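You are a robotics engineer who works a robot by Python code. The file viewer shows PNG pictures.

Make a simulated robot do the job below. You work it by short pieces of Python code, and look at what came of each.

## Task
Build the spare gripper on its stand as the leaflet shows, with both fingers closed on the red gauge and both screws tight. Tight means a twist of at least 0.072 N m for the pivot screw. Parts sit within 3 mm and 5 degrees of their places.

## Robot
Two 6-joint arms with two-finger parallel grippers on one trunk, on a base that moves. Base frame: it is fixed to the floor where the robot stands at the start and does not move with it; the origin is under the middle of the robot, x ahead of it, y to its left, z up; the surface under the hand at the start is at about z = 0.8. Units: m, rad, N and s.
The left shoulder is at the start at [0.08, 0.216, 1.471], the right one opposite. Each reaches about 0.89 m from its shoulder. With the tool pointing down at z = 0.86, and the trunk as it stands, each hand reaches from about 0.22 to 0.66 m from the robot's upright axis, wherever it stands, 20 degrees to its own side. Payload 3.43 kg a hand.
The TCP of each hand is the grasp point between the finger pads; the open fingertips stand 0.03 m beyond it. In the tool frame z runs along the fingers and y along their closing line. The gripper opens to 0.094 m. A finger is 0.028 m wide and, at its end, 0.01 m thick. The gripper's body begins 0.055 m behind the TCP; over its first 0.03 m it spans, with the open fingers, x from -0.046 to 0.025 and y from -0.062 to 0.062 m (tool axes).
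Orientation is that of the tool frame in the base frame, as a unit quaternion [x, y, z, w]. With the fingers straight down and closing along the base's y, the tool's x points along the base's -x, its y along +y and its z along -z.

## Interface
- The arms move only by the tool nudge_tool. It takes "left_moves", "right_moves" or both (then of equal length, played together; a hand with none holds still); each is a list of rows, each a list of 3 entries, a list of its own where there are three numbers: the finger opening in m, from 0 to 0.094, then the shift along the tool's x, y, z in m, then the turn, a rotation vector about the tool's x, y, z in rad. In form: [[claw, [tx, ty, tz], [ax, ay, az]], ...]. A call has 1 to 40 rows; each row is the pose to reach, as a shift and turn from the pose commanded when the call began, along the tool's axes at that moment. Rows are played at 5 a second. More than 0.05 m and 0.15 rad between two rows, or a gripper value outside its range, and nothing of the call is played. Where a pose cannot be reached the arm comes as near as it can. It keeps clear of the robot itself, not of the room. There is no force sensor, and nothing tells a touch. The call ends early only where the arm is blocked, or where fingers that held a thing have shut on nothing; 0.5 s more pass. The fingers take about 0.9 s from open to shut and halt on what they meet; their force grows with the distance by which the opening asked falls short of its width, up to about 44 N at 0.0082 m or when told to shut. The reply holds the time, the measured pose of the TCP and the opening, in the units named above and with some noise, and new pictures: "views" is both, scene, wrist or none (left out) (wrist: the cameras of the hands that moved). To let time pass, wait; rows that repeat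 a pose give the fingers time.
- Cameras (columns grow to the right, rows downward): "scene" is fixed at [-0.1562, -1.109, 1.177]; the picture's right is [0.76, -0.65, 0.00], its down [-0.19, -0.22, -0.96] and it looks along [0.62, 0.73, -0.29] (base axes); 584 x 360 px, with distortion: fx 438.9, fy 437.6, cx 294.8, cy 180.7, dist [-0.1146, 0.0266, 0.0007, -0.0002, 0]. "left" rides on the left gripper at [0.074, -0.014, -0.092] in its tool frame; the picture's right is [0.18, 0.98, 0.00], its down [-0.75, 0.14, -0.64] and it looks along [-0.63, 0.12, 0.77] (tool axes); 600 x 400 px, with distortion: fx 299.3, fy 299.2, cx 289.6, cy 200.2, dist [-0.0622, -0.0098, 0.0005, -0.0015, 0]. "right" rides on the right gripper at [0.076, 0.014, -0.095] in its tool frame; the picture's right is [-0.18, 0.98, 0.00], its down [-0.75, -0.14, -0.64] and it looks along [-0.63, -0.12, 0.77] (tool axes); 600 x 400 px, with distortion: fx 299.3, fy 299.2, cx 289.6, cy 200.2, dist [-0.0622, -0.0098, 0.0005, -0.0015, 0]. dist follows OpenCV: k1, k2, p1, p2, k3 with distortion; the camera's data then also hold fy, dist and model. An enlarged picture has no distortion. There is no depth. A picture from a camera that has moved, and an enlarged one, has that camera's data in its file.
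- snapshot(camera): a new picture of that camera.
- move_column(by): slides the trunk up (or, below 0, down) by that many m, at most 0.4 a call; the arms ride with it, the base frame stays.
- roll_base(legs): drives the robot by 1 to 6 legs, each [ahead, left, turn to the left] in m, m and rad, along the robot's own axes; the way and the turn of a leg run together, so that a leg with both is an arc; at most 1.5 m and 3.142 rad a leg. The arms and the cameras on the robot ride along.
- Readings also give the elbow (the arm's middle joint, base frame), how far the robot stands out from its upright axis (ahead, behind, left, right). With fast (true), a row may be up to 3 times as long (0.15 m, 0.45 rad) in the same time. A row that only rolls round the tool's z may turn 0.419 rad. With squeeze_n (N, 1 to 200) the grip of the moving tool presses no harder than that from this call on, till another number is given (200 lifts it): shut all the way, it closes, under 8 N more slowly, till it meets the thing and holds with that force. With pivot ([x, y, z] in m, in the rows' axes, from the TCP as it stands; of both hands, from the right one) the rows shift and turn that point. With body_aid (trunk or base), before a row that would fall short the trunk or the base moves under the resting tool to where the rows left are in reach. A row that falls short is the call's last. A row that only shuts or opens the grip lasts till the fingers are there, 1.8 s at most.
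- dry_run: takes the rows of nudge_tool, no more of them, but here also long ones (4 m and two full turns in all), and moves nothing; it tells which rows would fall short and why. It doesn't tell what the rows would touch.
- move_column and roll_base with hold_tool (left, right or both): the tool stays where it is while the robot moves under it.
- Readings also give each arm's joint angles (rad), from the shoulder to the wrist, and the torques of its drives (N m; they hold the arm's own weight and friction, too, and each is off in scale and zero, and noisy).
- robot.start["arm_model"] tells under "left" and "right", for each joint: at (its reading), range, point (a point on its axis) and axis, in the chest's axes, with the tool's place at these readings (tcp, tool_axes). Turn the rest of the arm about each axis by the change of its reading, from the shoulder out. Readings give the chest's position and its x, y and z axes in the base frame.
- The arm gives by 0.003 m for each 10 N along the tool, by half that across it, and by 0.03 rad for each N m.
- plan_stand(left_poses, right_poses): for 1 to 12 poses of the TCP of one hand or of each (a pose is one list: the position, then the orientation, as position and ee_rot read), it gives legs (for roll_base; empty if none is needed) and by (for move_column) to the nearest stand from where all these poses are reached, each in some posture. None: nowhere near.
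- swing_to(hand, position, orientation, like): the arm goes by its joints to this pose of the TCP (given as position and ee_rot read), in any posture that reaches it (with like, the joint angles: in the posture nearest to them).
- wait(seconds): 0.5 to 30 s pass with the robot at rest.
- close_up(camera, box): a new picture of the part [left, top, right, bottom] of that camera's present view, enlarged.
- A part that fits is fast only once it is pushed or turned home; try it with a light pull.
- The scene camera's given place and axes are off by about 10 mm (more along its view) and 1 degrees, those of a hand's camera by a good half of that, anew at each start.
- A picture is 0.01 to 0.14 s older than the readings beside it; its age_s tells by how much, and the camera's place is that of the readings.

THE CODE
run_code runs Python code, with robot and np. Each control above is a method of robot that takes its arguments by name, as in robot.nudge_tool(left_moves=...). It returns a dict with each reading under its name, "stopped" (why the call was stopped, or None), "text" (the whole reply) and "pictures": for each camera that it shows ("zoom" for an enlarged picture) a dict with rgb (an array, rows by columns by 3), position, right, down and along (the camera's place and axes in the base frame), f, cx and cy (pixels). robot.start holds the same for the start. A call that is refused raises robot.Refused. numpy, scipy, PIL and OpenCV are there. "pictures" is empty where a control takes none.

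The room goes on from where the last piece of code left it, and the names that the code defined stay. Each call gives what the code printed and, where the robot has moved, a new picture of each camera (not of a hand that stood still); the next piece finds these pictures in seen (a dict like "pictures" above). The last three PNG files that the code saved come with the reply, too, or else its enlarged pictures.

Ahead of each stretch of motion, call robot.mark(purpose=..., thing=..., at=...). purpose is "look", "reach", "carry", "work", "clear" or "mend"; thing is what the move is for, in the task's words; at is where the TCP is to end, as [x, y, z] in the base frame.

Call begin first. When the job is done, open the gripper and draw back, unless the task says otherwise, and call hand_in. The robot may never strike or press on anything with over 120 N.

Request:
begin()

```text
The code runs in /workdir/runs/start0.
time: 0.0
left_position: [0.5246, 0.3625, 1.0263]
left_ee_rot: [0.0, 1.0, 0.0, 0.0]
left_opening: 0.094
left_joint angles: [0.319, 0.356, 0.0, 1.607, 0.0, -1.963, -0.319]
left_joint torques: [-0.23, 13.75, -0.69, 4.92, 0.0, 0.04, -0.02]
left_elbow: [0.2317, 0.2701, 1.1445]
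right_position: [0.512, -0.1423, 1.0265]
right_ee_rot: [0.0, 1.0, 0.0, 0.0]
right_opening: 0.0943
right_joint angles: [-0.168, 0.276, 0.0, 1.726, 0.0, -2.002, 0.168]
right_joint torques: [-1.05, 10.13, 0.14, 3.3, -0.01, 0.12, -0.03]
right_elbow: [0.2141, -0.1935, 1.1318]
trunk travel left (down, up): [-0.802, 0.038]
robot x, y, heading: [-0.0017, -0.0009, 0.002]
stands out: [0.574, 0.332, 0.425, 0.304]
chest position: [0.0003, -0.0005, 1.4712]
chest axes: [[1.0, 0.0, -0.0002], [0.0, 1.0, 0.0], [0.0002, 0.0, 1.0]]
at 0 s; pictures: scene, right, left
```

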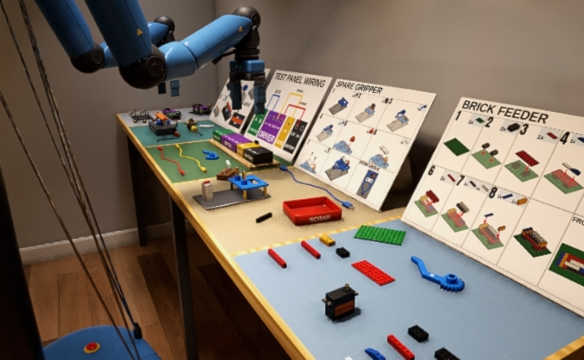

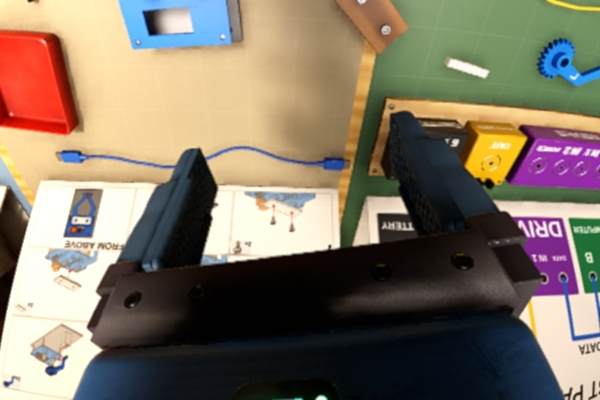

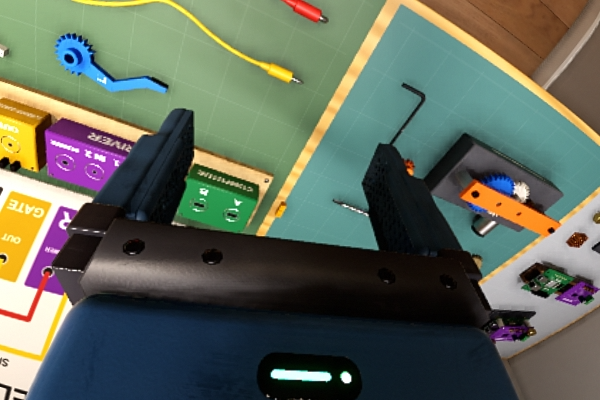

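```python
import cv2, json
from PIL import Image
def save(img,name): Image.fromarray(np.asarray(img).astype(np.uint8)).save(name)
print(robot.start.keys())
print(robot.start['arm_model'])
for k,v in robot.start['pictures'].items():
    print(k,{a:(b if a!='rgb' else b.shape) for a,b in v.items()})
r=robot.close_up(camera='scene',box=[290,70,445,215])
z=r['pictures']['zoom'];print({a:(b if a!='rgb' else b.shape) for a,b in z.items()})
save(z['rgb'],'a.png')
r=robot.close_up(camera='scene',box=[180,145,300,230])
save(r['pictures']['zoom']['rgb'],'b.png')
r=robot.close_up(camera='scene',box=[250,210,500,360])
save(r['pictures']['zoom']['rgb'],'c.png')
```

```text
dict_keys(['stopped', 'text', 'time', 'left_position', 'left_ee_rot', 'left_opening', 'left_joint angles', 'left_joint torques', 'left_elbow', 'right_position', 'right_ee_rot', 'right_opening', 'right_joint angles', 'right_joint torques', 'right_elbow', 'trunk travel left (down, up)', 'robot x, y, heading', 'stands out', 'chest position', 'chest axes', 'pictures', 'arm_model'])
{'left': {'at': [0.3187, 0.35587, 0.0, 1.6071, 0.0, -1.9628, -0.3187], 'range': [[-1.8675, 1.8675], [-1.15192, 2.16421], [0.0, 0.0], [0.03491, 2.56563], [-2.86234, 2.86234], [-2.00713, 2.00713], [-3.00197, 3.00197]], 'point': [[0.0796, 0.2156, 0.1021], [0.0796, 0.2156, 0.0002], [0.1156, 0.2274, -0.1017], [0.2326, 0.266, -0.3266], [0.3352, 0.2999, -0.3219], [0.5247, 0.3624, -0.2394], [0.5247, 0.3624, -0.3094]], 'axis': [[-0.0002, 0.0, 1.0], [0.3133, -0.9496, 0.0], [0.0, 0.0, 0.0], [0.3133, -0.9496, 0.0], [-0.8775, -0.2895, -0.3823], [0.3134, -0.9496, 0.0], [-0.0003, -0.0001, 1.0]], 'slides': [False, False, False, False, False, False, False], 'tcp': [0.5247, 0.3624, -0.4444], 'tool_axes': [[-1.0, 0.0, -0.0003], [0.0, 1.0, 0.0001], [0.0003, 0.0001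, -1.0]]}, 'right': {'at': [-0.16773, 0.27576, 0.0, 1.72578, 0.0, -2.00154, 0.16773], 'range': [[-1.8675, 1.8675], [-1.15192, 2.16421], [0.0, 0.0], [0.03491, 2.56563], [-2.86234, 2.86234], [-2.00713, 2.00713], [-3.00197, 3.00197]], 'point': [[0.0796, -0.2157, 0.1021], [0.0796, -0.2157, 0.0002], [0.1089, -0.2108, -0.1044], [0.2121, -0.1933, -0.3384], [0.3184, -0.1753, -0.3296], [0.5118, -0.1426, -0.2394], [0.5119, -0.1426, -0.3094]], 'axis': [[0.0002, 0.0, -1.0], [0.1669, -0.986, 0.0], [0.0, 0.0, 0.0], [0.1669, -0.986, 0.0], [0.8958, 0.1516, 0.4177], [0.1668, -0.986, 0.0], [0.0003, 0.0, -1.0]], 'slides': [False, False, False, False, False, False, False], 'tcp': [0.5119, -0.1426, -0.4444], 'tool_axes': [[-1.0, 0.0, -0.0003], [0.0, 1.0, 0.0], [0.0003, 0.0, -1.0]]}}
scene {'position': array([-0.1562, -1.109 ,  1.177 ]), 'right': array([ 0.761 , -0.6488,  0.    ]), 'down': array([-0.1898, -0.2226, -0.9563]), 'along': array([ 0.6204,  0.7277, -0.2925]), 'f': 438.9, 'cx': 294.8, 'cy': 180.7, 'fy': 437.6, 'dist': array([-0.1146,  0.0266,  0.0007, -0.0002,  0.    ]), 'model': 'radial', 'age_s': 0.051, 'rgb': (360, 584, 3)}
right {'position': array([ 0.4355, -0.129 ,  1.1212]), 'right': array([ 1.856e-01,  9.826e-01, -6.000e-04]), 'down': array([ 0.7534, -0.1419,  0.6421]), 'along': array([ 0.6308, -0.1196, -0.7667]), 'f': 299.3, 'cx': 289.6, 'cy': 200.2, 'fy': 299.2, 'dist': array([-0.0622, -0.0098,  0.0005, -0.0015,  0.    ]), 'model': 'radial', 'age_s': 0.031, 'rgb': (400, 600, 3)}
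left {'position': array([0.4519, 0.3475, 1.1165]), 'right': array([-1.846e-01,  9.828e-01,  3.000e-04]), 'down': array([0.7534, 0.1412, 0.6421]), 'along': array([ 0.6311,  0.1188, -0.7665]), 'f': 299.3, 'cx': 289.6, 'cy': 200.2, 'fy': 299.2, 'dist': array([-0.0622, -0.0098,  0.0005, -0.0015,  0.    ]), 'model': 'radial', 'age_s': 0.033, 'rgb': (400, 600, 3)}
{'position': array([-0.1562, -1.109 ,  1.177 ]), 'right': array([ 0.761 , -0.6488,  0.    ]), 'down': array([-0.1898, -0.2226, -0.9563]), 'along': array([ 0.6204,  0.7277, -0.2925]), 'f': 1062.7, 'cx': 112.0, 'cy': 274.8, 'age_s': 0.051, 'rgb': (359, 584, 3)}
at 0 s; pictures: a.png, b.png, c.png
```

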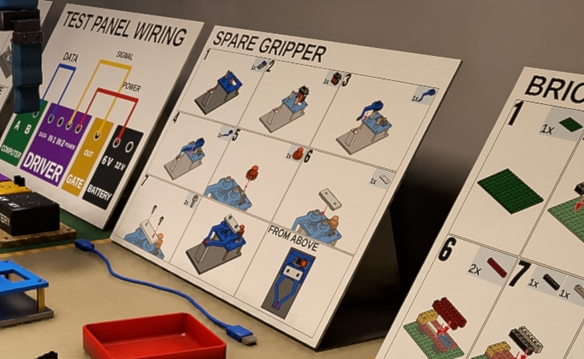

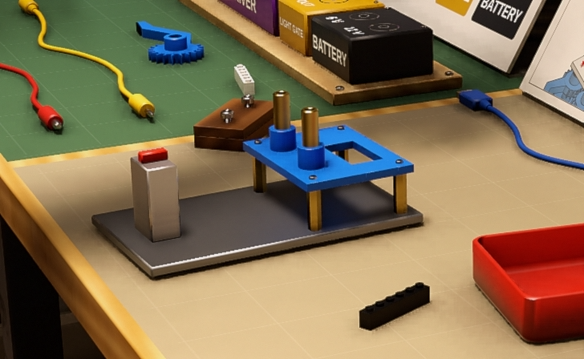

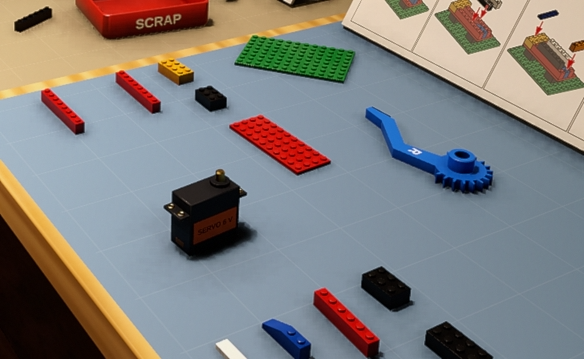

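```python
def zoom(cam,box,name=None,scale=1):
    r=robot.close_up(camera=cam,box=list(box))
    z=r['pictures']['zoom']
    if name:
        im=z['rgb']
        if scale!=1: im=cv2.resize(im,None,fx=scale,fy=scale,interpolation=cv2.INTER_CUBIC)
        save(im,name)
    return z
z=zoom('scene',[320,88,385,128],'a.png',2)
z=zoom('scene',[365,95,430,135],'b.png',2)
z=zoom('scene',[305,115,370,155],'c.png',2)
```

```text
at 0 s; pictures: a.png, b.png, c.png
```

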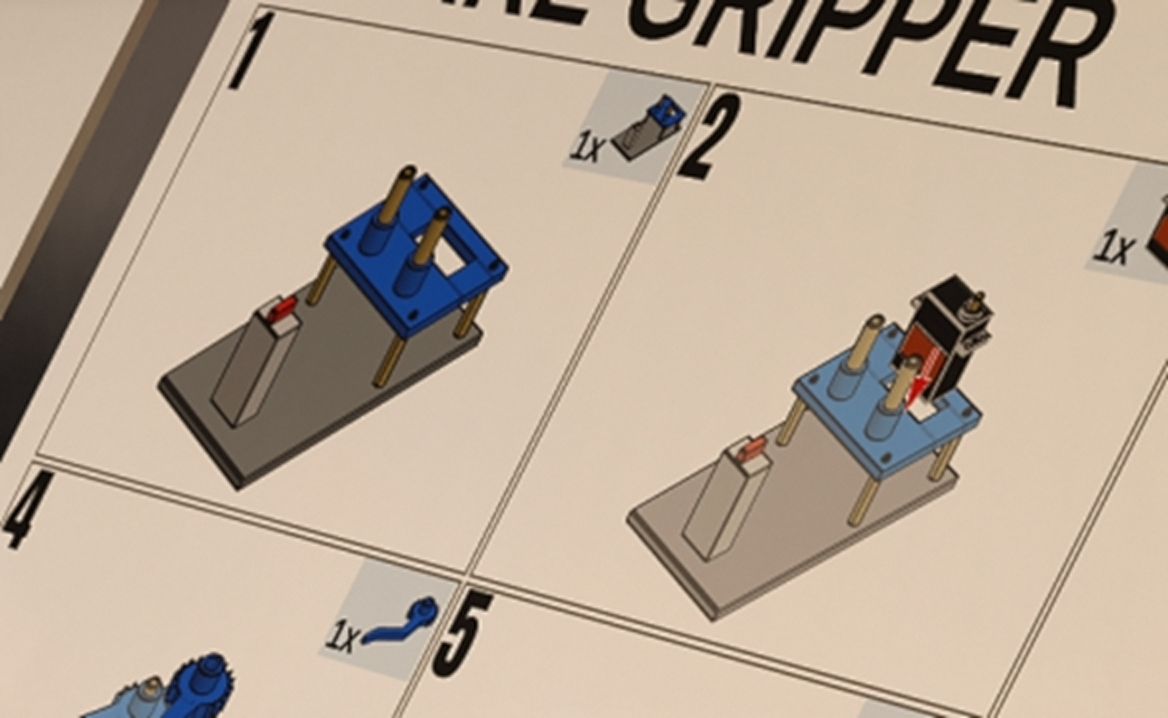

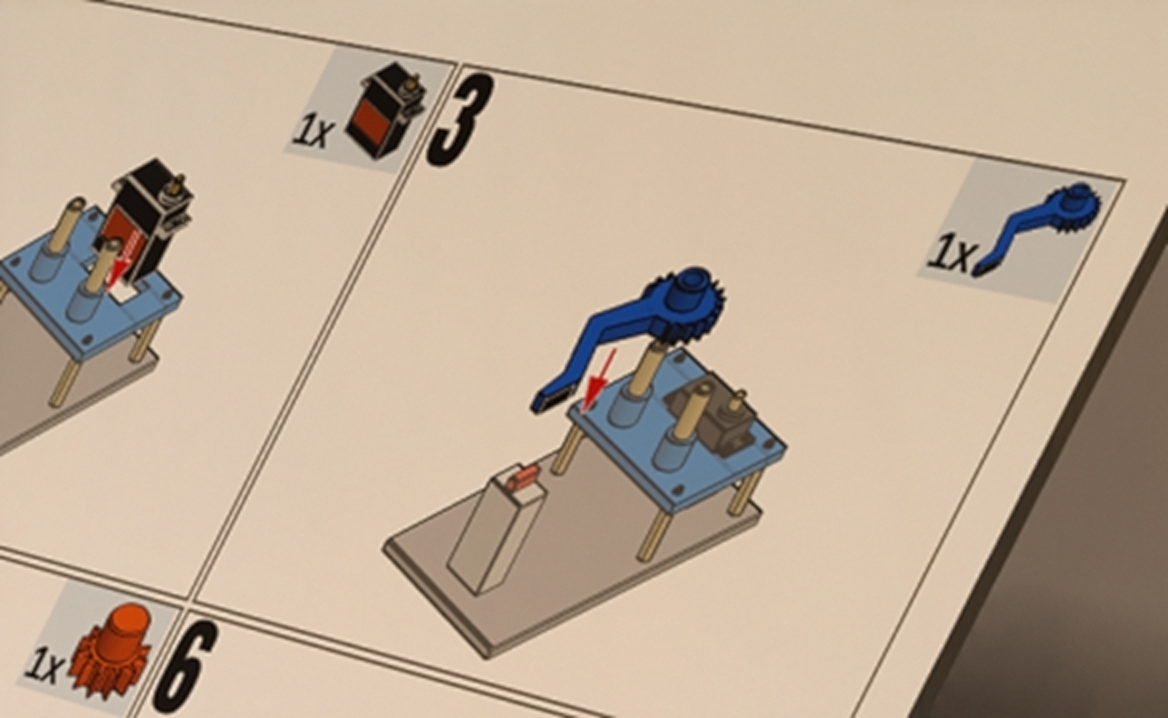

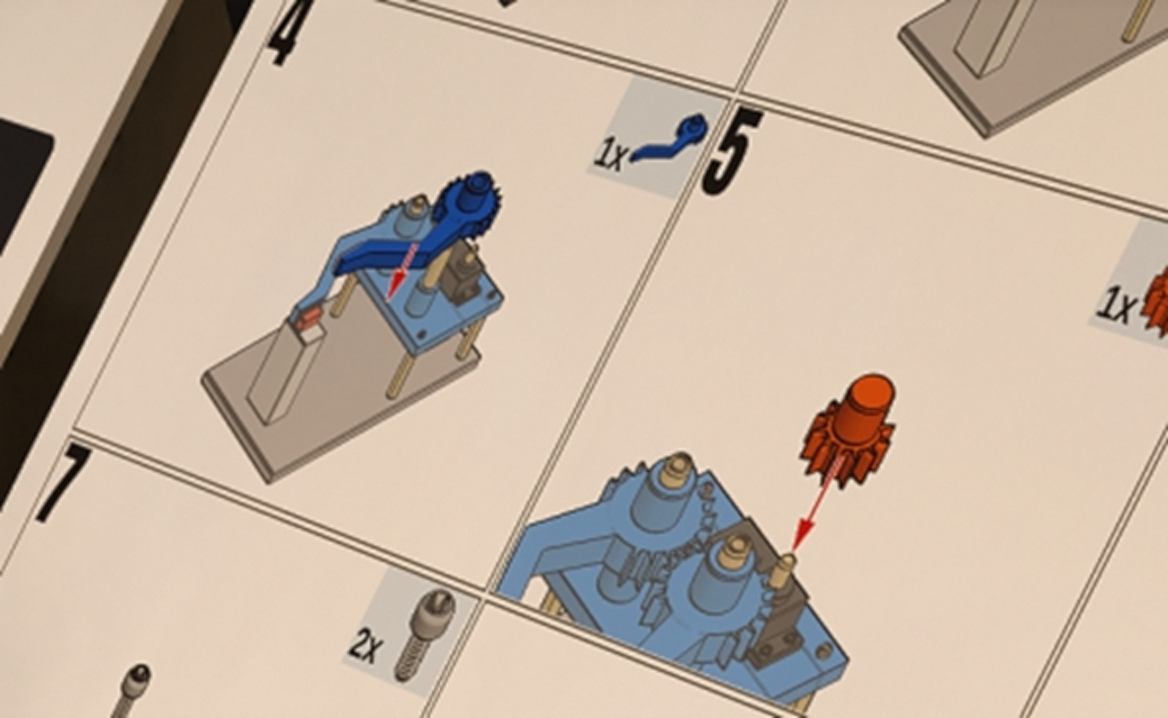

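```python
z=zoom('scene',[355,130,420,172],'a.png',2)
z=zoom('scene',[293,140,358,182],'b.png',2)
z=zoom('scene',[335,160,400,202],'c.png',2)
```

```text
at 0 s; pictures: a.png, b.png, c.png
```

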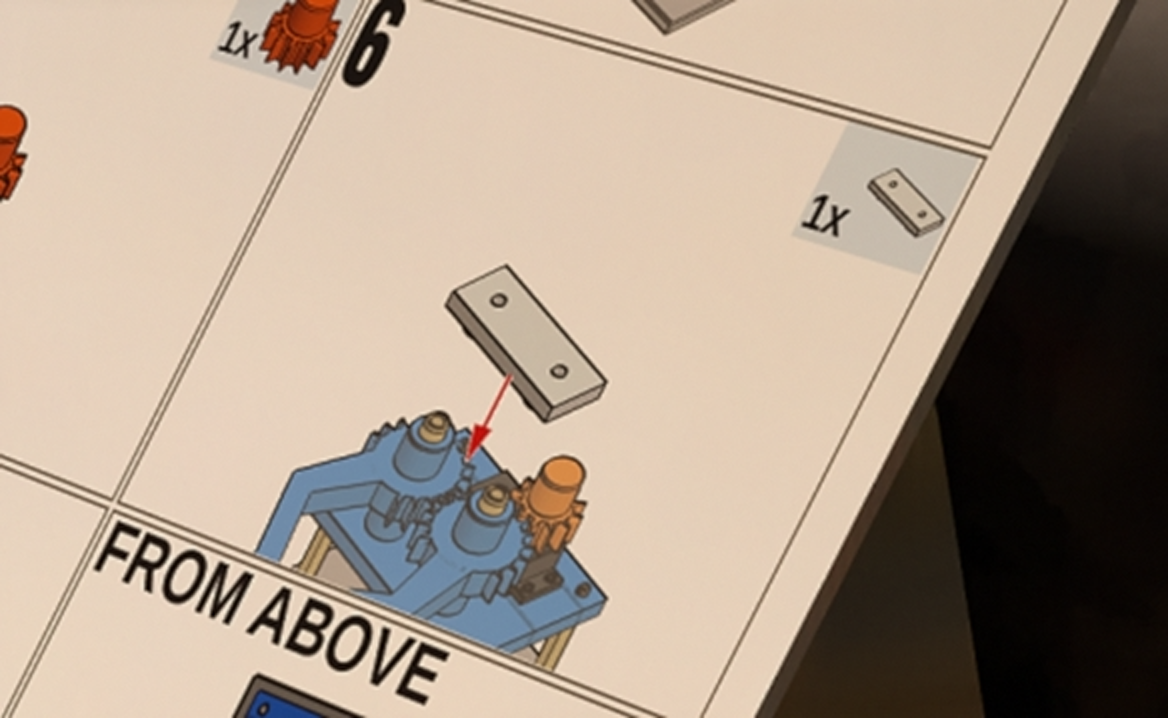

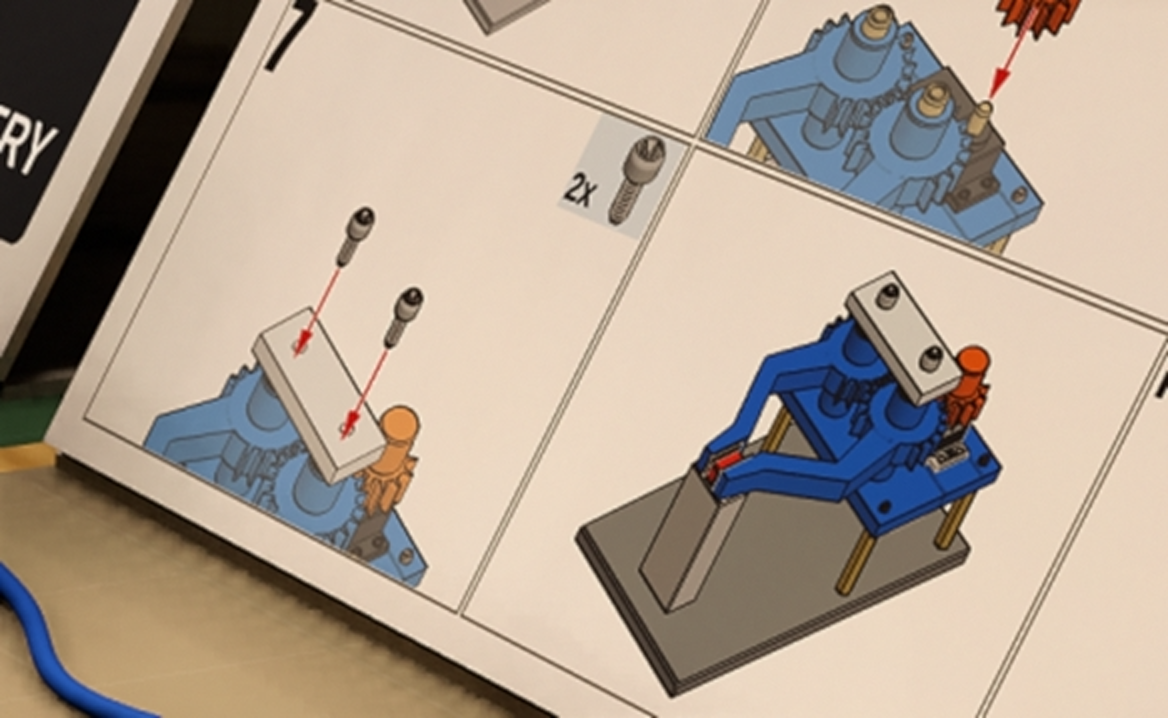

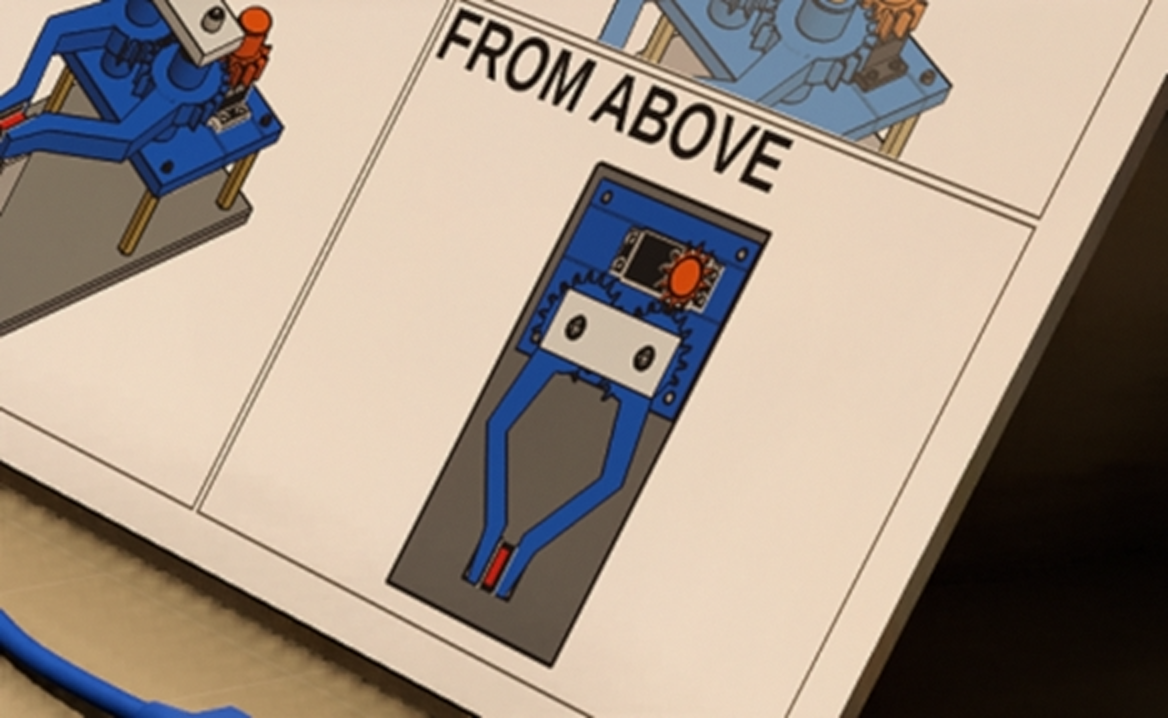

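```python
z=zoom('scene',[112,95,222,160],'a.png',2)
z=zoom('scene',[140,135,240,200],'b.png',2)
z=zoom('scene',[300,280,480,360],'c.png',2)
```

```text
at 0 s; pictures: a.png, b.png, c.png
```

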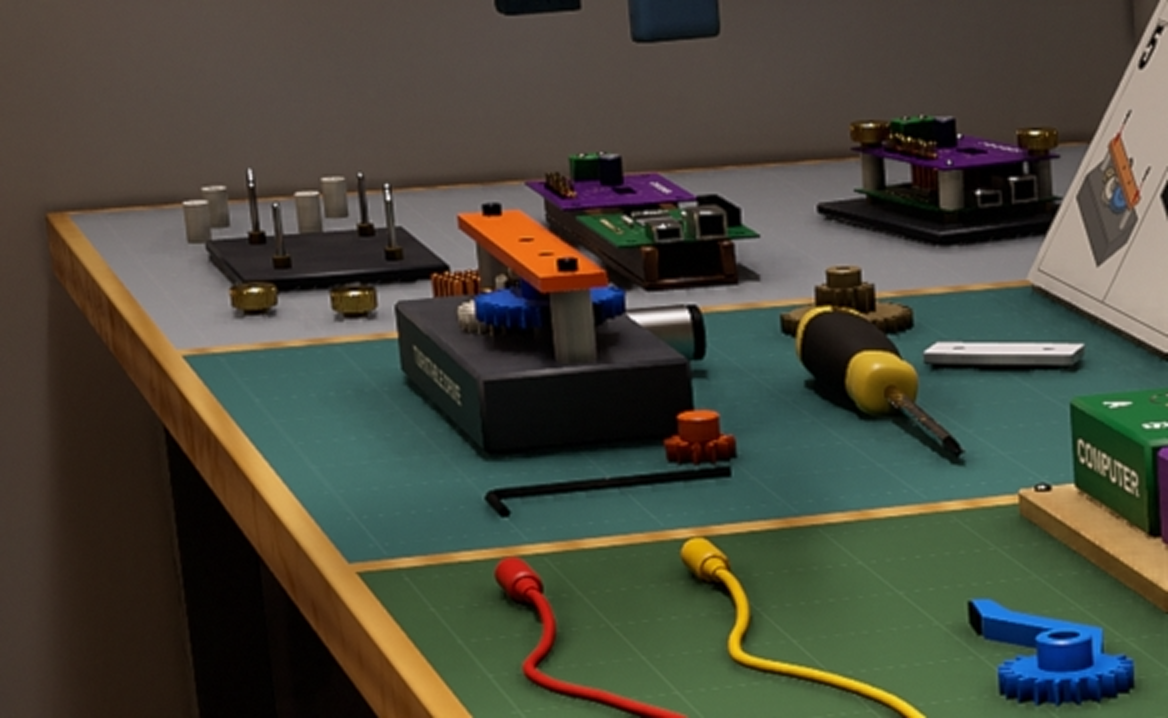

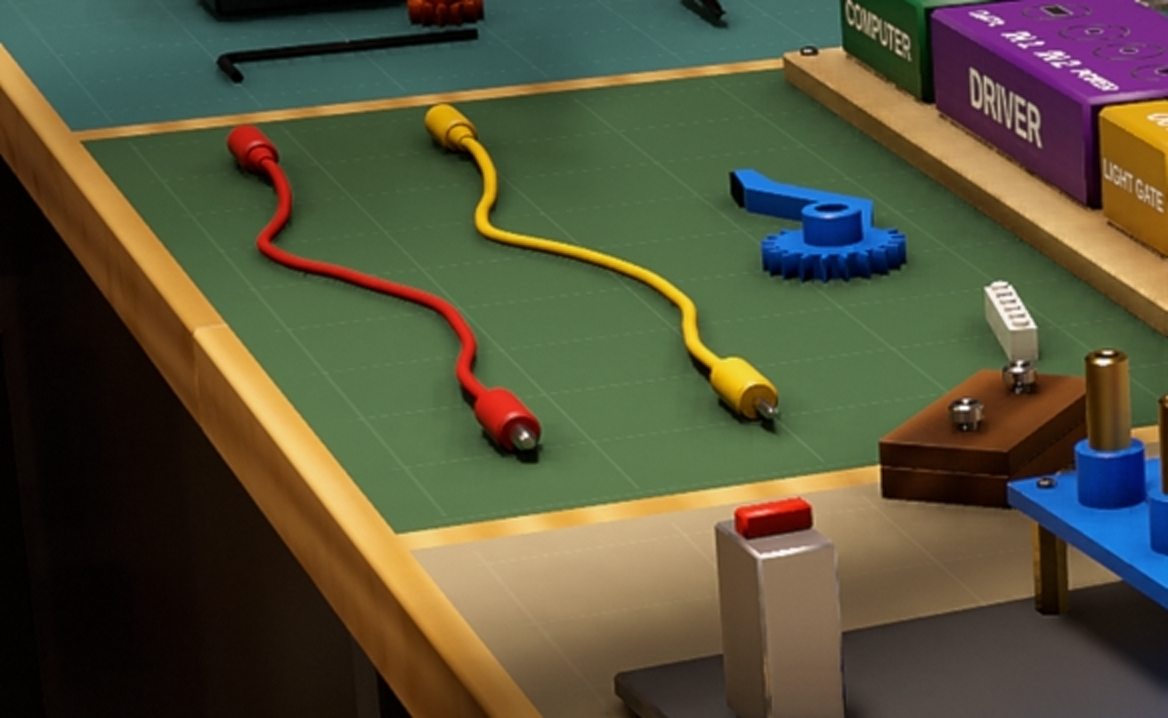

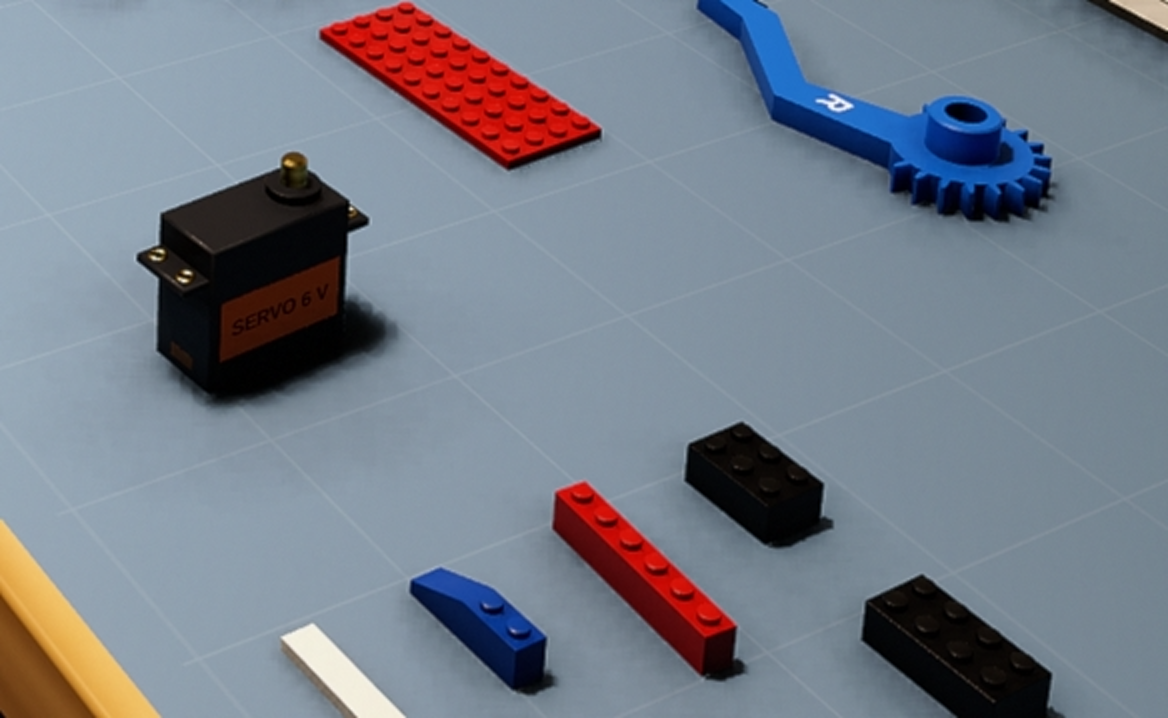

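```python
z=zoom('left',[320,60,600,300],'a.png',2)
z=zoom('left',[0,0,240,160],'b.png',2)
z=zoom('right',[320,0,440,80],'c.png',2)
```

```text
at 0 s; pictures: a.png, b.png, c.png
```

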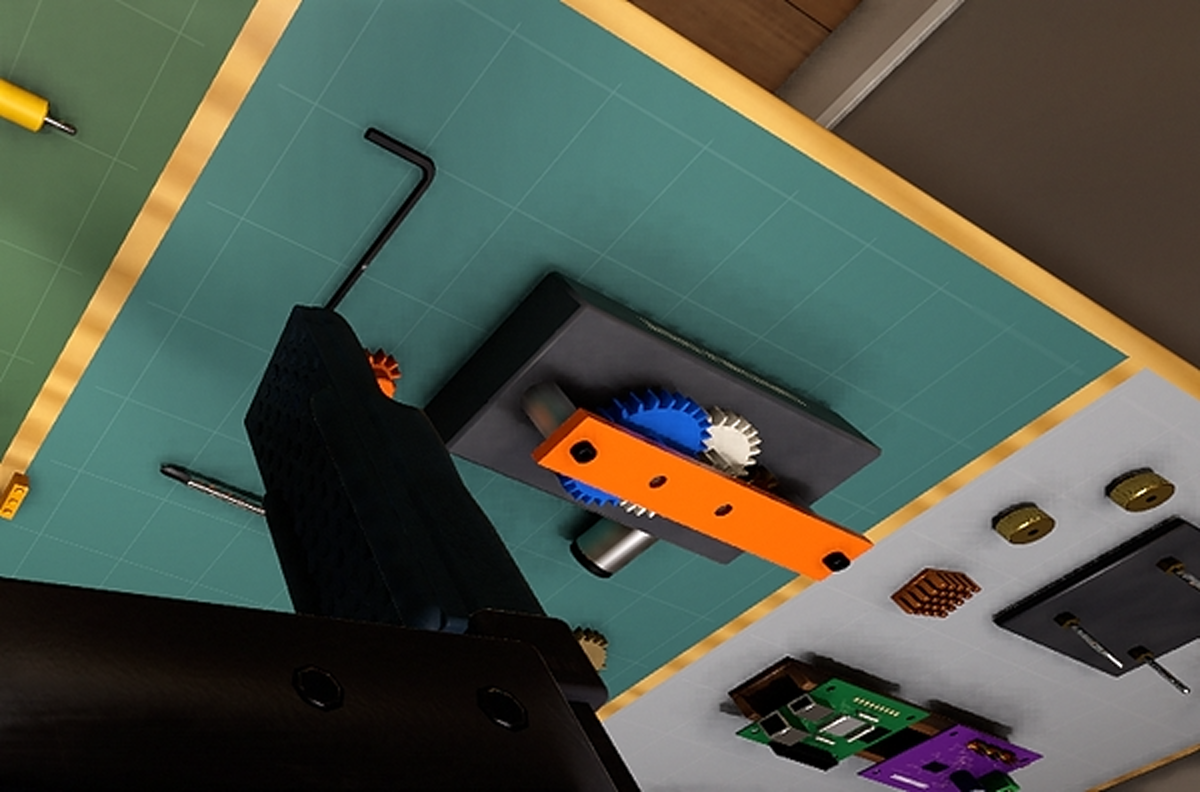

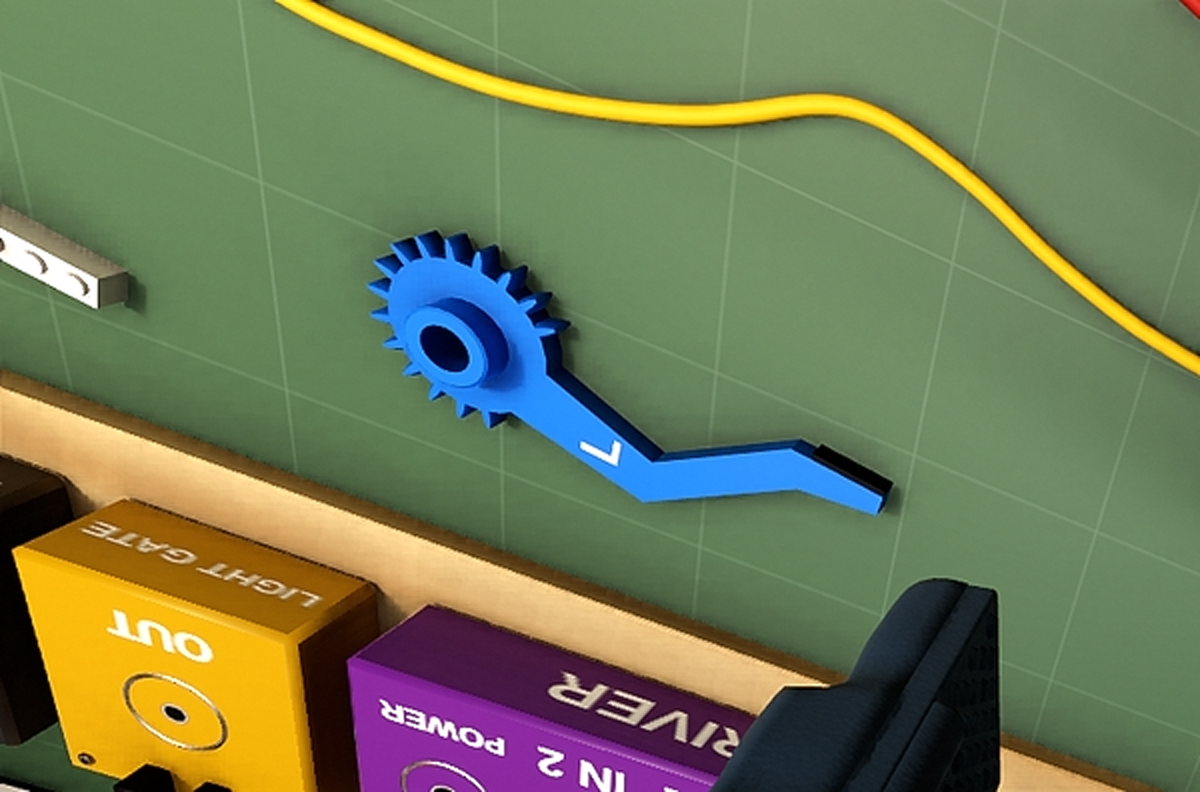

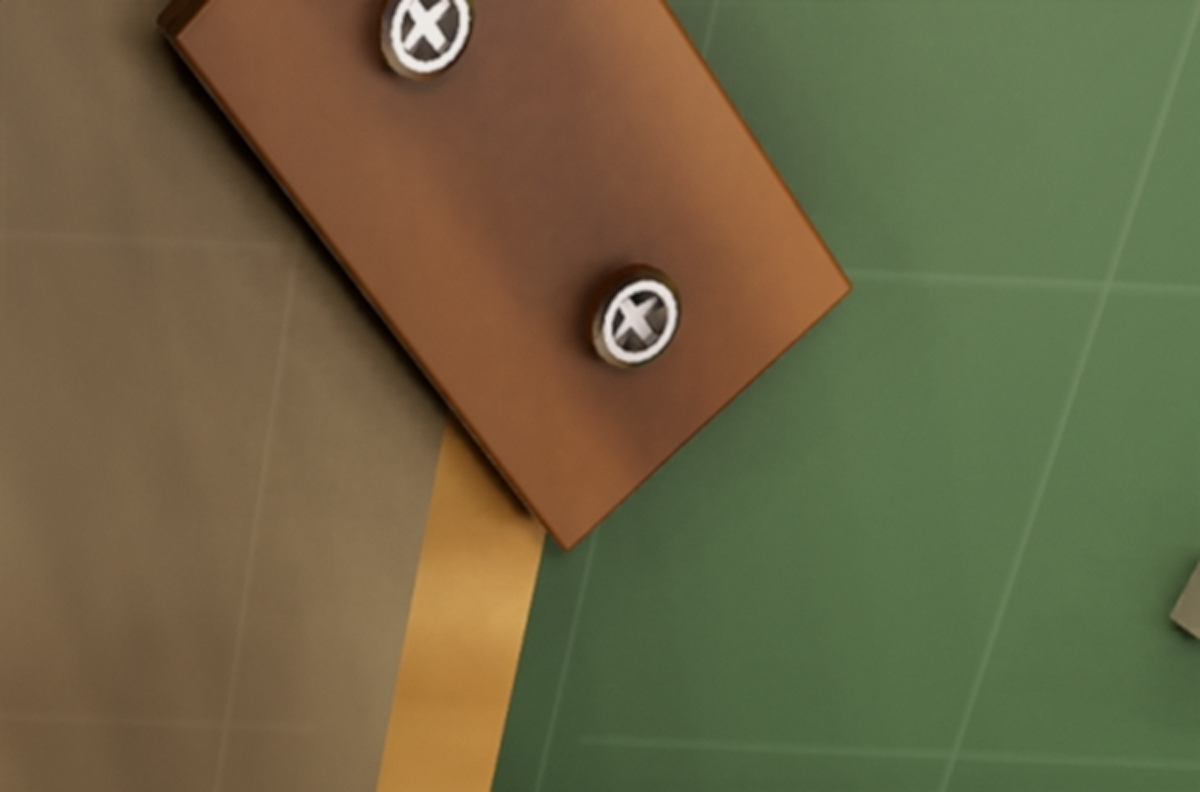

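```python
from scipy.spatial.transform import Rotation as Rot
np.set_printoptions(precision=4,suppress=True,linewidth=160)
def camR(p): return np.array([p['right'],p['down'],p['along']]).T
def Kof(p): return np.array([[p['f'],0,p['cx']],[0,p.get('fy',p['f']),p['cy']],[0,0,1.]])
def ray(p,u,v):
    if p.get('dist') is not None:
        xy=cv2.undistortPointsIter(np.array([[[u,v]]],float),Kof(p),np.array(p['dist'],float),None,None,(3,50,1e-10))[0,0]
    else: xy=[(u-p['cx'])/p['f'],(v-p['cy'])/p.get('fy',p['f'])]
    d=camR(p)@np.array([xy[0],xy[1],1.]); return np.array(p['position'],float),d/np.linalg.norm(d)
def onz(p,u,v,z):
    o,d=ray(p,u,v); return o+d*(z-o[2])/d[2]
def proj(p,X):
    X=np.atleast_2d(np.array(X,float)); c=(X-p['position'])@camR(p)
    d=np.array(p['dist'],float) if p.get('dist') is not None else np.zeros(5)
    uv,_=cv2.projectPoints(c,np.zeros(3),np.zeros(3),Kof(p),d); return uv[:,0]
def tri(*obs):
    A=np.zeros((3,3));b=np.zeros(3);rs=[]
    for p,u,v in obs:
        o,d=ray(p,u,v);M=np.eye(3)-np.outer(d,d);A+=M;b+=M@o;rs.append((M,o))
    X=np.linalg.solve(A,b); return X,[round(float(np.linalg.norm(M@(X-o))),5) for M,o in rs]
S0=robot.start['pictures']['scene'];R0=robot.start['pictures']['right'];L0=robot.start['pictures']['left']
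zs=zoom('scene',[140,135,240,200]); zl=zoom('left',[0,0,240,160]); zr=zoom('right',[320,0,440,80])
print('Lhub',tri((zs,832/2,209/2),(zl,445/2,347/2)))
print('screw far',tri((zs,1019/2,367/2),(zr,637/2,321/2)))
print('screw near',tri((zs,965/2,404/2),(zr,428/2,27/2)))
for n,(u,v) in dict(servo=(341,316),Rhub=(452,284),Rtip=(414,261),standNL=(193,198),standNR=(208,210),standFR=(270,197),pin=(178,136),plate=(206,125),sdtip=(202,136),sdh=(190,125),edge1=(235,258),edge2=(170,183),edge3=(144,148)).items():
    print(n,onz(S0,u,v,0.8))
z=zoom('right',[110,0,250,93],'a.png',2)
z=zoom('scene',[170,110,220,142],'b.png',2)
z=zoom('scene',[220,162,280,202],'c.png',2)
```

```text
Lhub (array([0.557 , 0.1593, 0.8343]), [0.00265, 0.00265])
screw far (array([ 0.4942, -0.0566,  0.8419]), [0.00269, 0.00269])
screw near (array([ 0.4673, -0.0745,  0.8404]), [0.00341, 0.00341])
servo [ 0.253  -0.7337  0.8   ]
Rhub [ 0.4588 -0.7941  0.8   ]
Rtip [ 0.4809 -0.7016  0.8   ]
standNL [ 0.3403 -0.1163  0.8   ]
standNR [ 0.326  -0.2197  0.8   ]
standFR [ 0.499  -0.2403  0.8   ]
pin [0.6909 0.6899 0.8   ]
plate [0.9304 0.862  0.8   ]
sdtip [0.772  0.6166 0.8   ]
sdh [0.8692 0.9184 0.8   ]
edge1 [ 0.2372 -0.4753  0.8   ]
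edge2 [0.352  0.0475 0.8   ]
edge3 [0.4774 0.5549 0.8   ]
at 0 s; pictures: a.png, b.png, c.png
```

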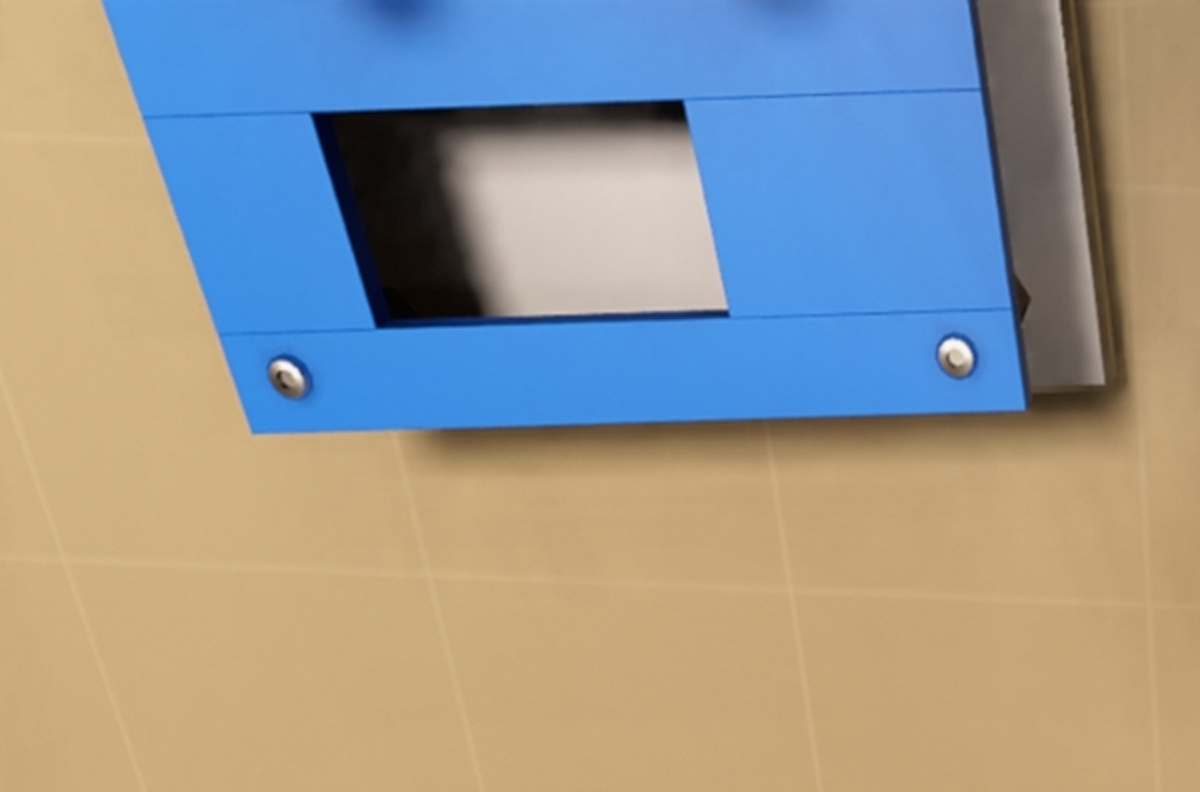

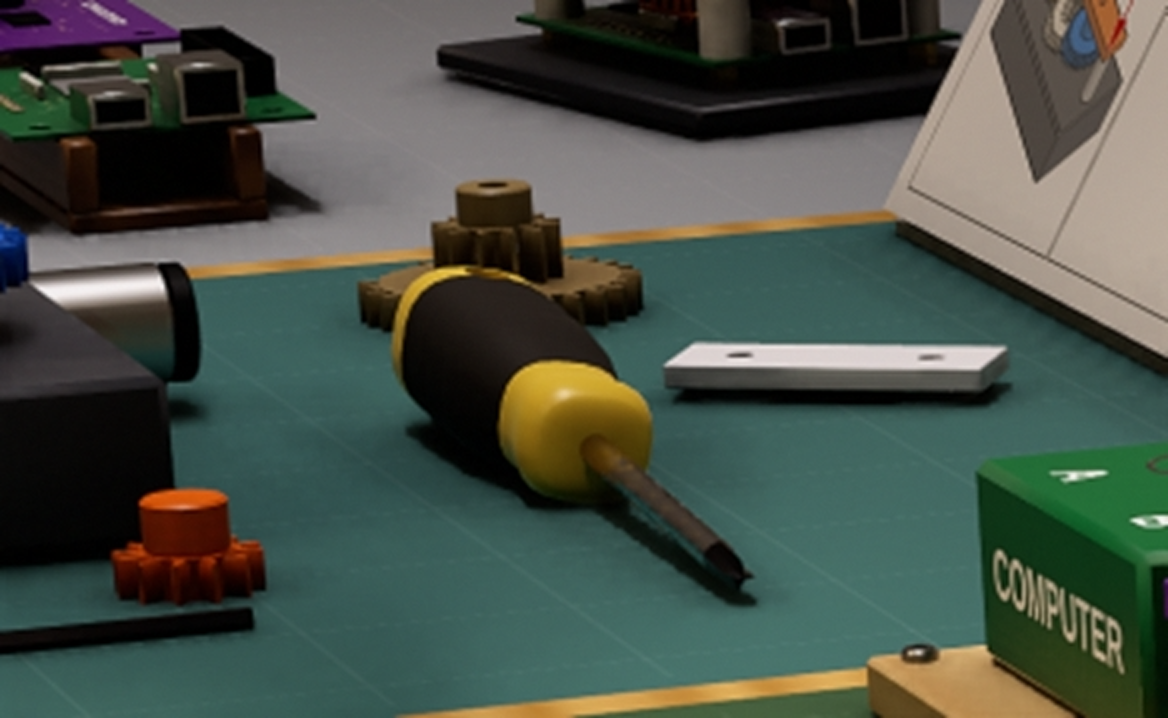

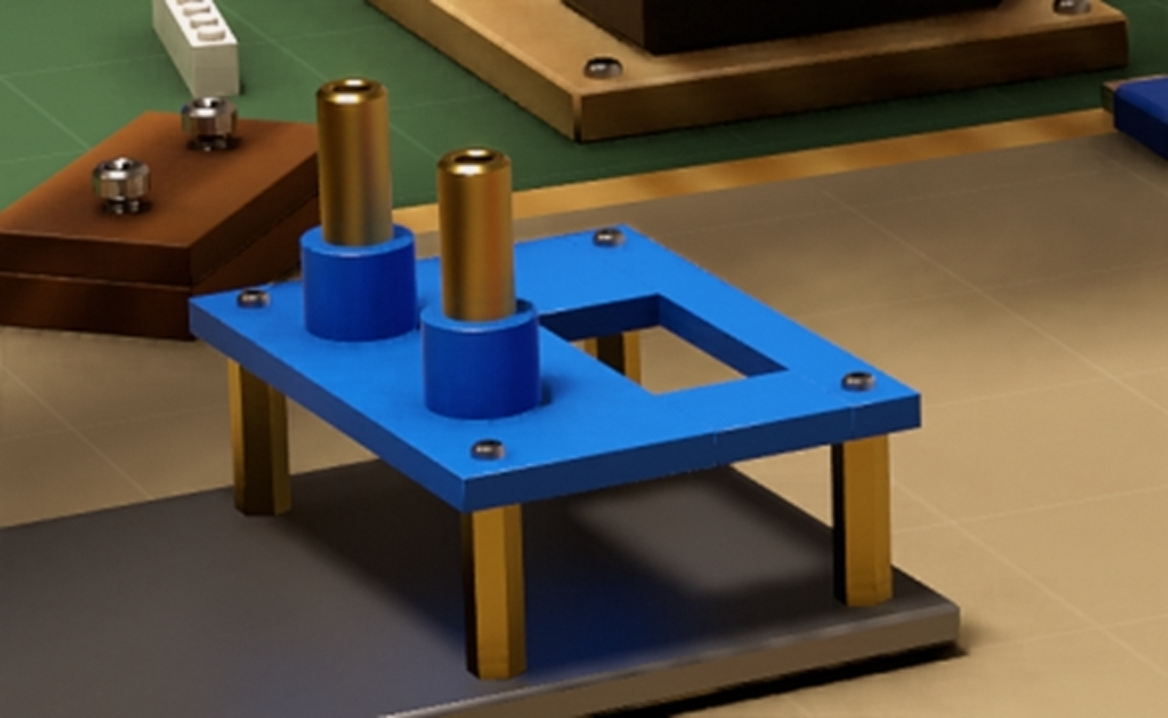

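```python
import time
t=time.time()
for i in range(4):
    r=robot.snapshot(camera='right'); p=r['pictures']['right']
    print(p['position'],p['right'],p['along'])
print(time.time()-t); print(r['text']); print(r.keys())
t=time.time()
for i in range(3):
    r=robot.close_up(camera='left',box=[0,0,150,100]); p=r['pictures']['zoom']
    print(p['position'],p['right'],p['along'],p['f'],p['cx'],p['cy'],p['rgb'].shape)
print(time.time()-t); print(r['text'])
print([m for m in dir(robot) if not m.startswith('_')]); print(cv2.__version__)
```

```text
[ 0.4355 -0.129   1.1212] [ 0.1856  0.9826 -0.0006] [ 0.6308 -0.1196 -0.7667]
[ 0.4355 -0.129   1.1212] [ 0.1856  0.9826 -0.0006] [ 0.6308 -0.1196 -0.7667]
[ 0.4355 -0.129   1.1212] [ 0.1856  0.9826 -0.0006] [ 0.6308 -0.1196 -0.7667]
[ 0.4355 -0.129   1.1212] [ 0.1856  0.9826 -0.0006] [ 0.6308 -0.1196 -0.7667]
1.5325038433074951
taken
dict_keys(['stopped', 'text', 'taken', 'pictures'])
[0.4519 0.3475 1.1165] [-0.1846  0.9828  0.0003] [ 0.6311  0.1188 -0.7665] 881.2 1011.9 697.4 (396, 600, 3)
[0.4519 0.3475 1.1165] [-0.1846  0.9828  0.0003] [ 0.6311  0.1188 -0.7665] 881.2 1011.9 697.4 (396, 600, 3)
[0.4519 0.3475 1.1165] [-0.1846  0.9828  0.0003] [ 0.6311  0.1188 -0.7665] 881.2 1011.9 697.4 (396, 600, 3)
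0.9216275215148926
2.94 times; it has an f, cx and cy of its own
['Refused', 'start']
4.12.0
at 0 s; pictures: 027_zoom.png, 028_zoom.png, 029_zoom.png
```

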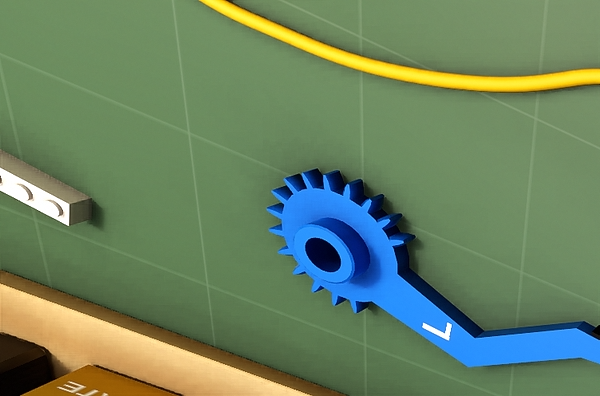

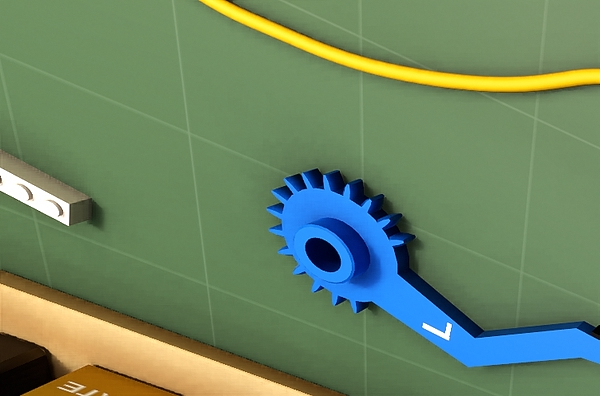

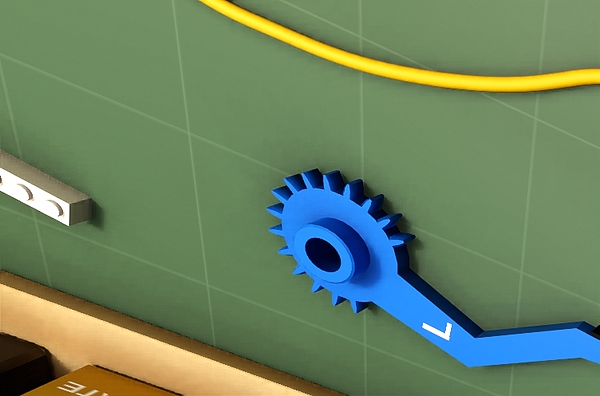

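```python
import pickle,os
os.makedirs('/tmp/v',exist_ok=True)
SZ={'scene':(584,360),'left':(600,400),'right':(600,400)}
V={}
def hires(cam,name,k=5,box=None):
    W,H=SZ[cam]; p0=robot.snapshot(camera=cam)['pictures'][cam]
    f=p0['f']*k; m=1.12
    MW,MH=int(W*k*m),int(H*k*m); cx,cy=MW/2+(p0['cx']-W/2)*k,MH/2
    acc=np.zeros((MH,MW,3),np.float32);wt=np.zeros((MH,MW),np.float32)
    if box is None: box=[0,0,W,H]
    box=[max(0,box[0]),max(0,box[1]),min(W,box[2]),min(H,box[3])]
    tw,th=W/k,H/k
    nx=max(1,int(np.ceil((box[2]-box[0]-tw)/(tw*.92)))+1);ny=max(1,int(np.ceil((box[3]-box[1]-th)/(th*.9)))+1)
    for y in np.linspace(min(box[1],H-th),max(box[3]-th,min(box[1],H-th)),ny):
        for x in np.linspace(min(box[0],W-tw),max(box[2]-tw,min(box[0],W-tw)),nx):
            z=robot.close_up(camera=cam,box=[int(x),int(y),int(x+tw),int(y+th)])['pictures']['zoom']
            s=f/z['f'];A=np.array([[s,0,cx-s*z['cx']],[0,s,cy-s*z['cy']]])
            h,w=z['rgb'].shape[:2]
            x0=max(0,int(A[0,2])-1);y0=max(0,int(A[1,2])-1);x1=min(MW,int(A[0,2]+s*w)+2);y1=min(MH,int(A[1,2]+s*h)+2)
            A[0,2]-=x0;A[1,2]-=y0
            ww=np.minimum.outer(np.minimum(np.arange(h),np.arange(h)[::-1]),np.minimum(np.arange(w),np.arange(w)[::-1])).clip(0,15).astype(np.float32)
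            wi=cv2.warpAffine(ww,A,(x1-x0,y1-y0))
            acc[y0:y1,x0:x1]+=cv2.warpAffine(z['rgb'].astype(np.float32),A,(x1-x0,y1-y0),flags=cv2.INTER_CUBIC,borderMode=cv2.BORDER_REPLICATE)*wi[...,None];wt[y0:y1,x0:x1]+=wi
    p={a:np.array(z[a],float) for a in('position','right','down','along')}
    p.update(f=f,cx=cx,cy=cy,rgb=(acc/np.maximum(wt,1e-6)[...,None]).clip(0,255).astype(np.uint8),cam=cam,name=name)
    U,_,Vt=np.linalg.svd(camR(p)); p['R0']=U@Vt; p['p0']=p['position'].copy()
    V[name]=p; applycal(p); return p
CAL={c:np.zeros(6) for c in SZ}
def applycal(p):
    c=CAL[p['cam']]; R=p['R0']@Rot.from_rotvec(c[3:]).as_matrix()
    p['position']=p['p0']+p['R0']@c[:3]; p['right'],p['down'],p['along']=R.T
def crop(p,box,name,size=1000,pts=None,lines=None,gamma=1.0,ticks=True):
    x0,y0,x1,y1=[int(b) for b in box]; s=size/max(x1-x0,y1-y0)
    A=np.array([[s,0,-s*x0],[0,s,-s*y0]])
    src=p['rgb']
    if s<0.7: src=cv2.GaussianBlur(src,(0,0),0.4/s)
    im=cv2.warpAffine(src,A,(int((x1-x0)*s),int((y1-y0)*s)),flags=cv2.INTER_CUBIC)
    if gamma!=1: im=(255*(im/255.)**gamma).astype(np.uint8)
    im=np.ascontiguousarray(im)
    if ticks:
        st=[t for t in(10,20,50,100,200,500) if t*s>=60][0]
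        for x in range((x0//st+1)*st,x1,st):
            cv2.line(im,(int((x-x0)*s),0),(int((x-x0)*s),10),(255,0,255),1);cv2.putText(im,str(x),(int((x-x0)*s)-16,22),0,0.4,(255,0,255),1)
        for y in range((y0//st+1)*st,y1,st):
            cv2.line(im,(0,int((y-y0)*s)),(10,int((y-y0)*s)),(255,0,255),1);cv2.putText(im,str(y),(12,int((y-y0)*s)+4),0,0.4,(255,0,255),1)
    if pts is not None:
        for i,(u,v) in enumerate(pts):
            q=(int(round((u-x0)*s)),int(round((v-y0)*s)));cv2.drawMarker(im,q,(0,255,0),cv2.MARKER_CROSS,9,1)
    if lines is not None:
        for i,L in enumerate(lines):
            uv=(proj(p,L)-[x0,y0])*s; cv2.polylines(im,[np.round(uv*16).astype(np.int32)],False,[(0,255,0),(255,255,0),(255,0,255),(0,255,255)][i%4],1,cv2.LINE_AA,4)
    if name: save(im,name); print(name,'origin',x0,y0,'scale',round(s,4))
    return im
t=time.time()
hires('scene','s0',6);hires('left','l0');hires('right','r0');print(time.time()-t)
for n,f in(('s0','a.png'),('l0','b.png'),('r0','c.png')):
    h,w=V[n]['rgb'].shape[:2];crop(V[n],[0,0,w,h],f,1600)
```

```text
52.92169451713562
a.png origin 0 0 scale 0.4077
b.png origin 0 0 scale 0.4762
c.png origin 0 0 scale 0.4762
at 0 s; pictures: a.png, b.png, c.png
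```

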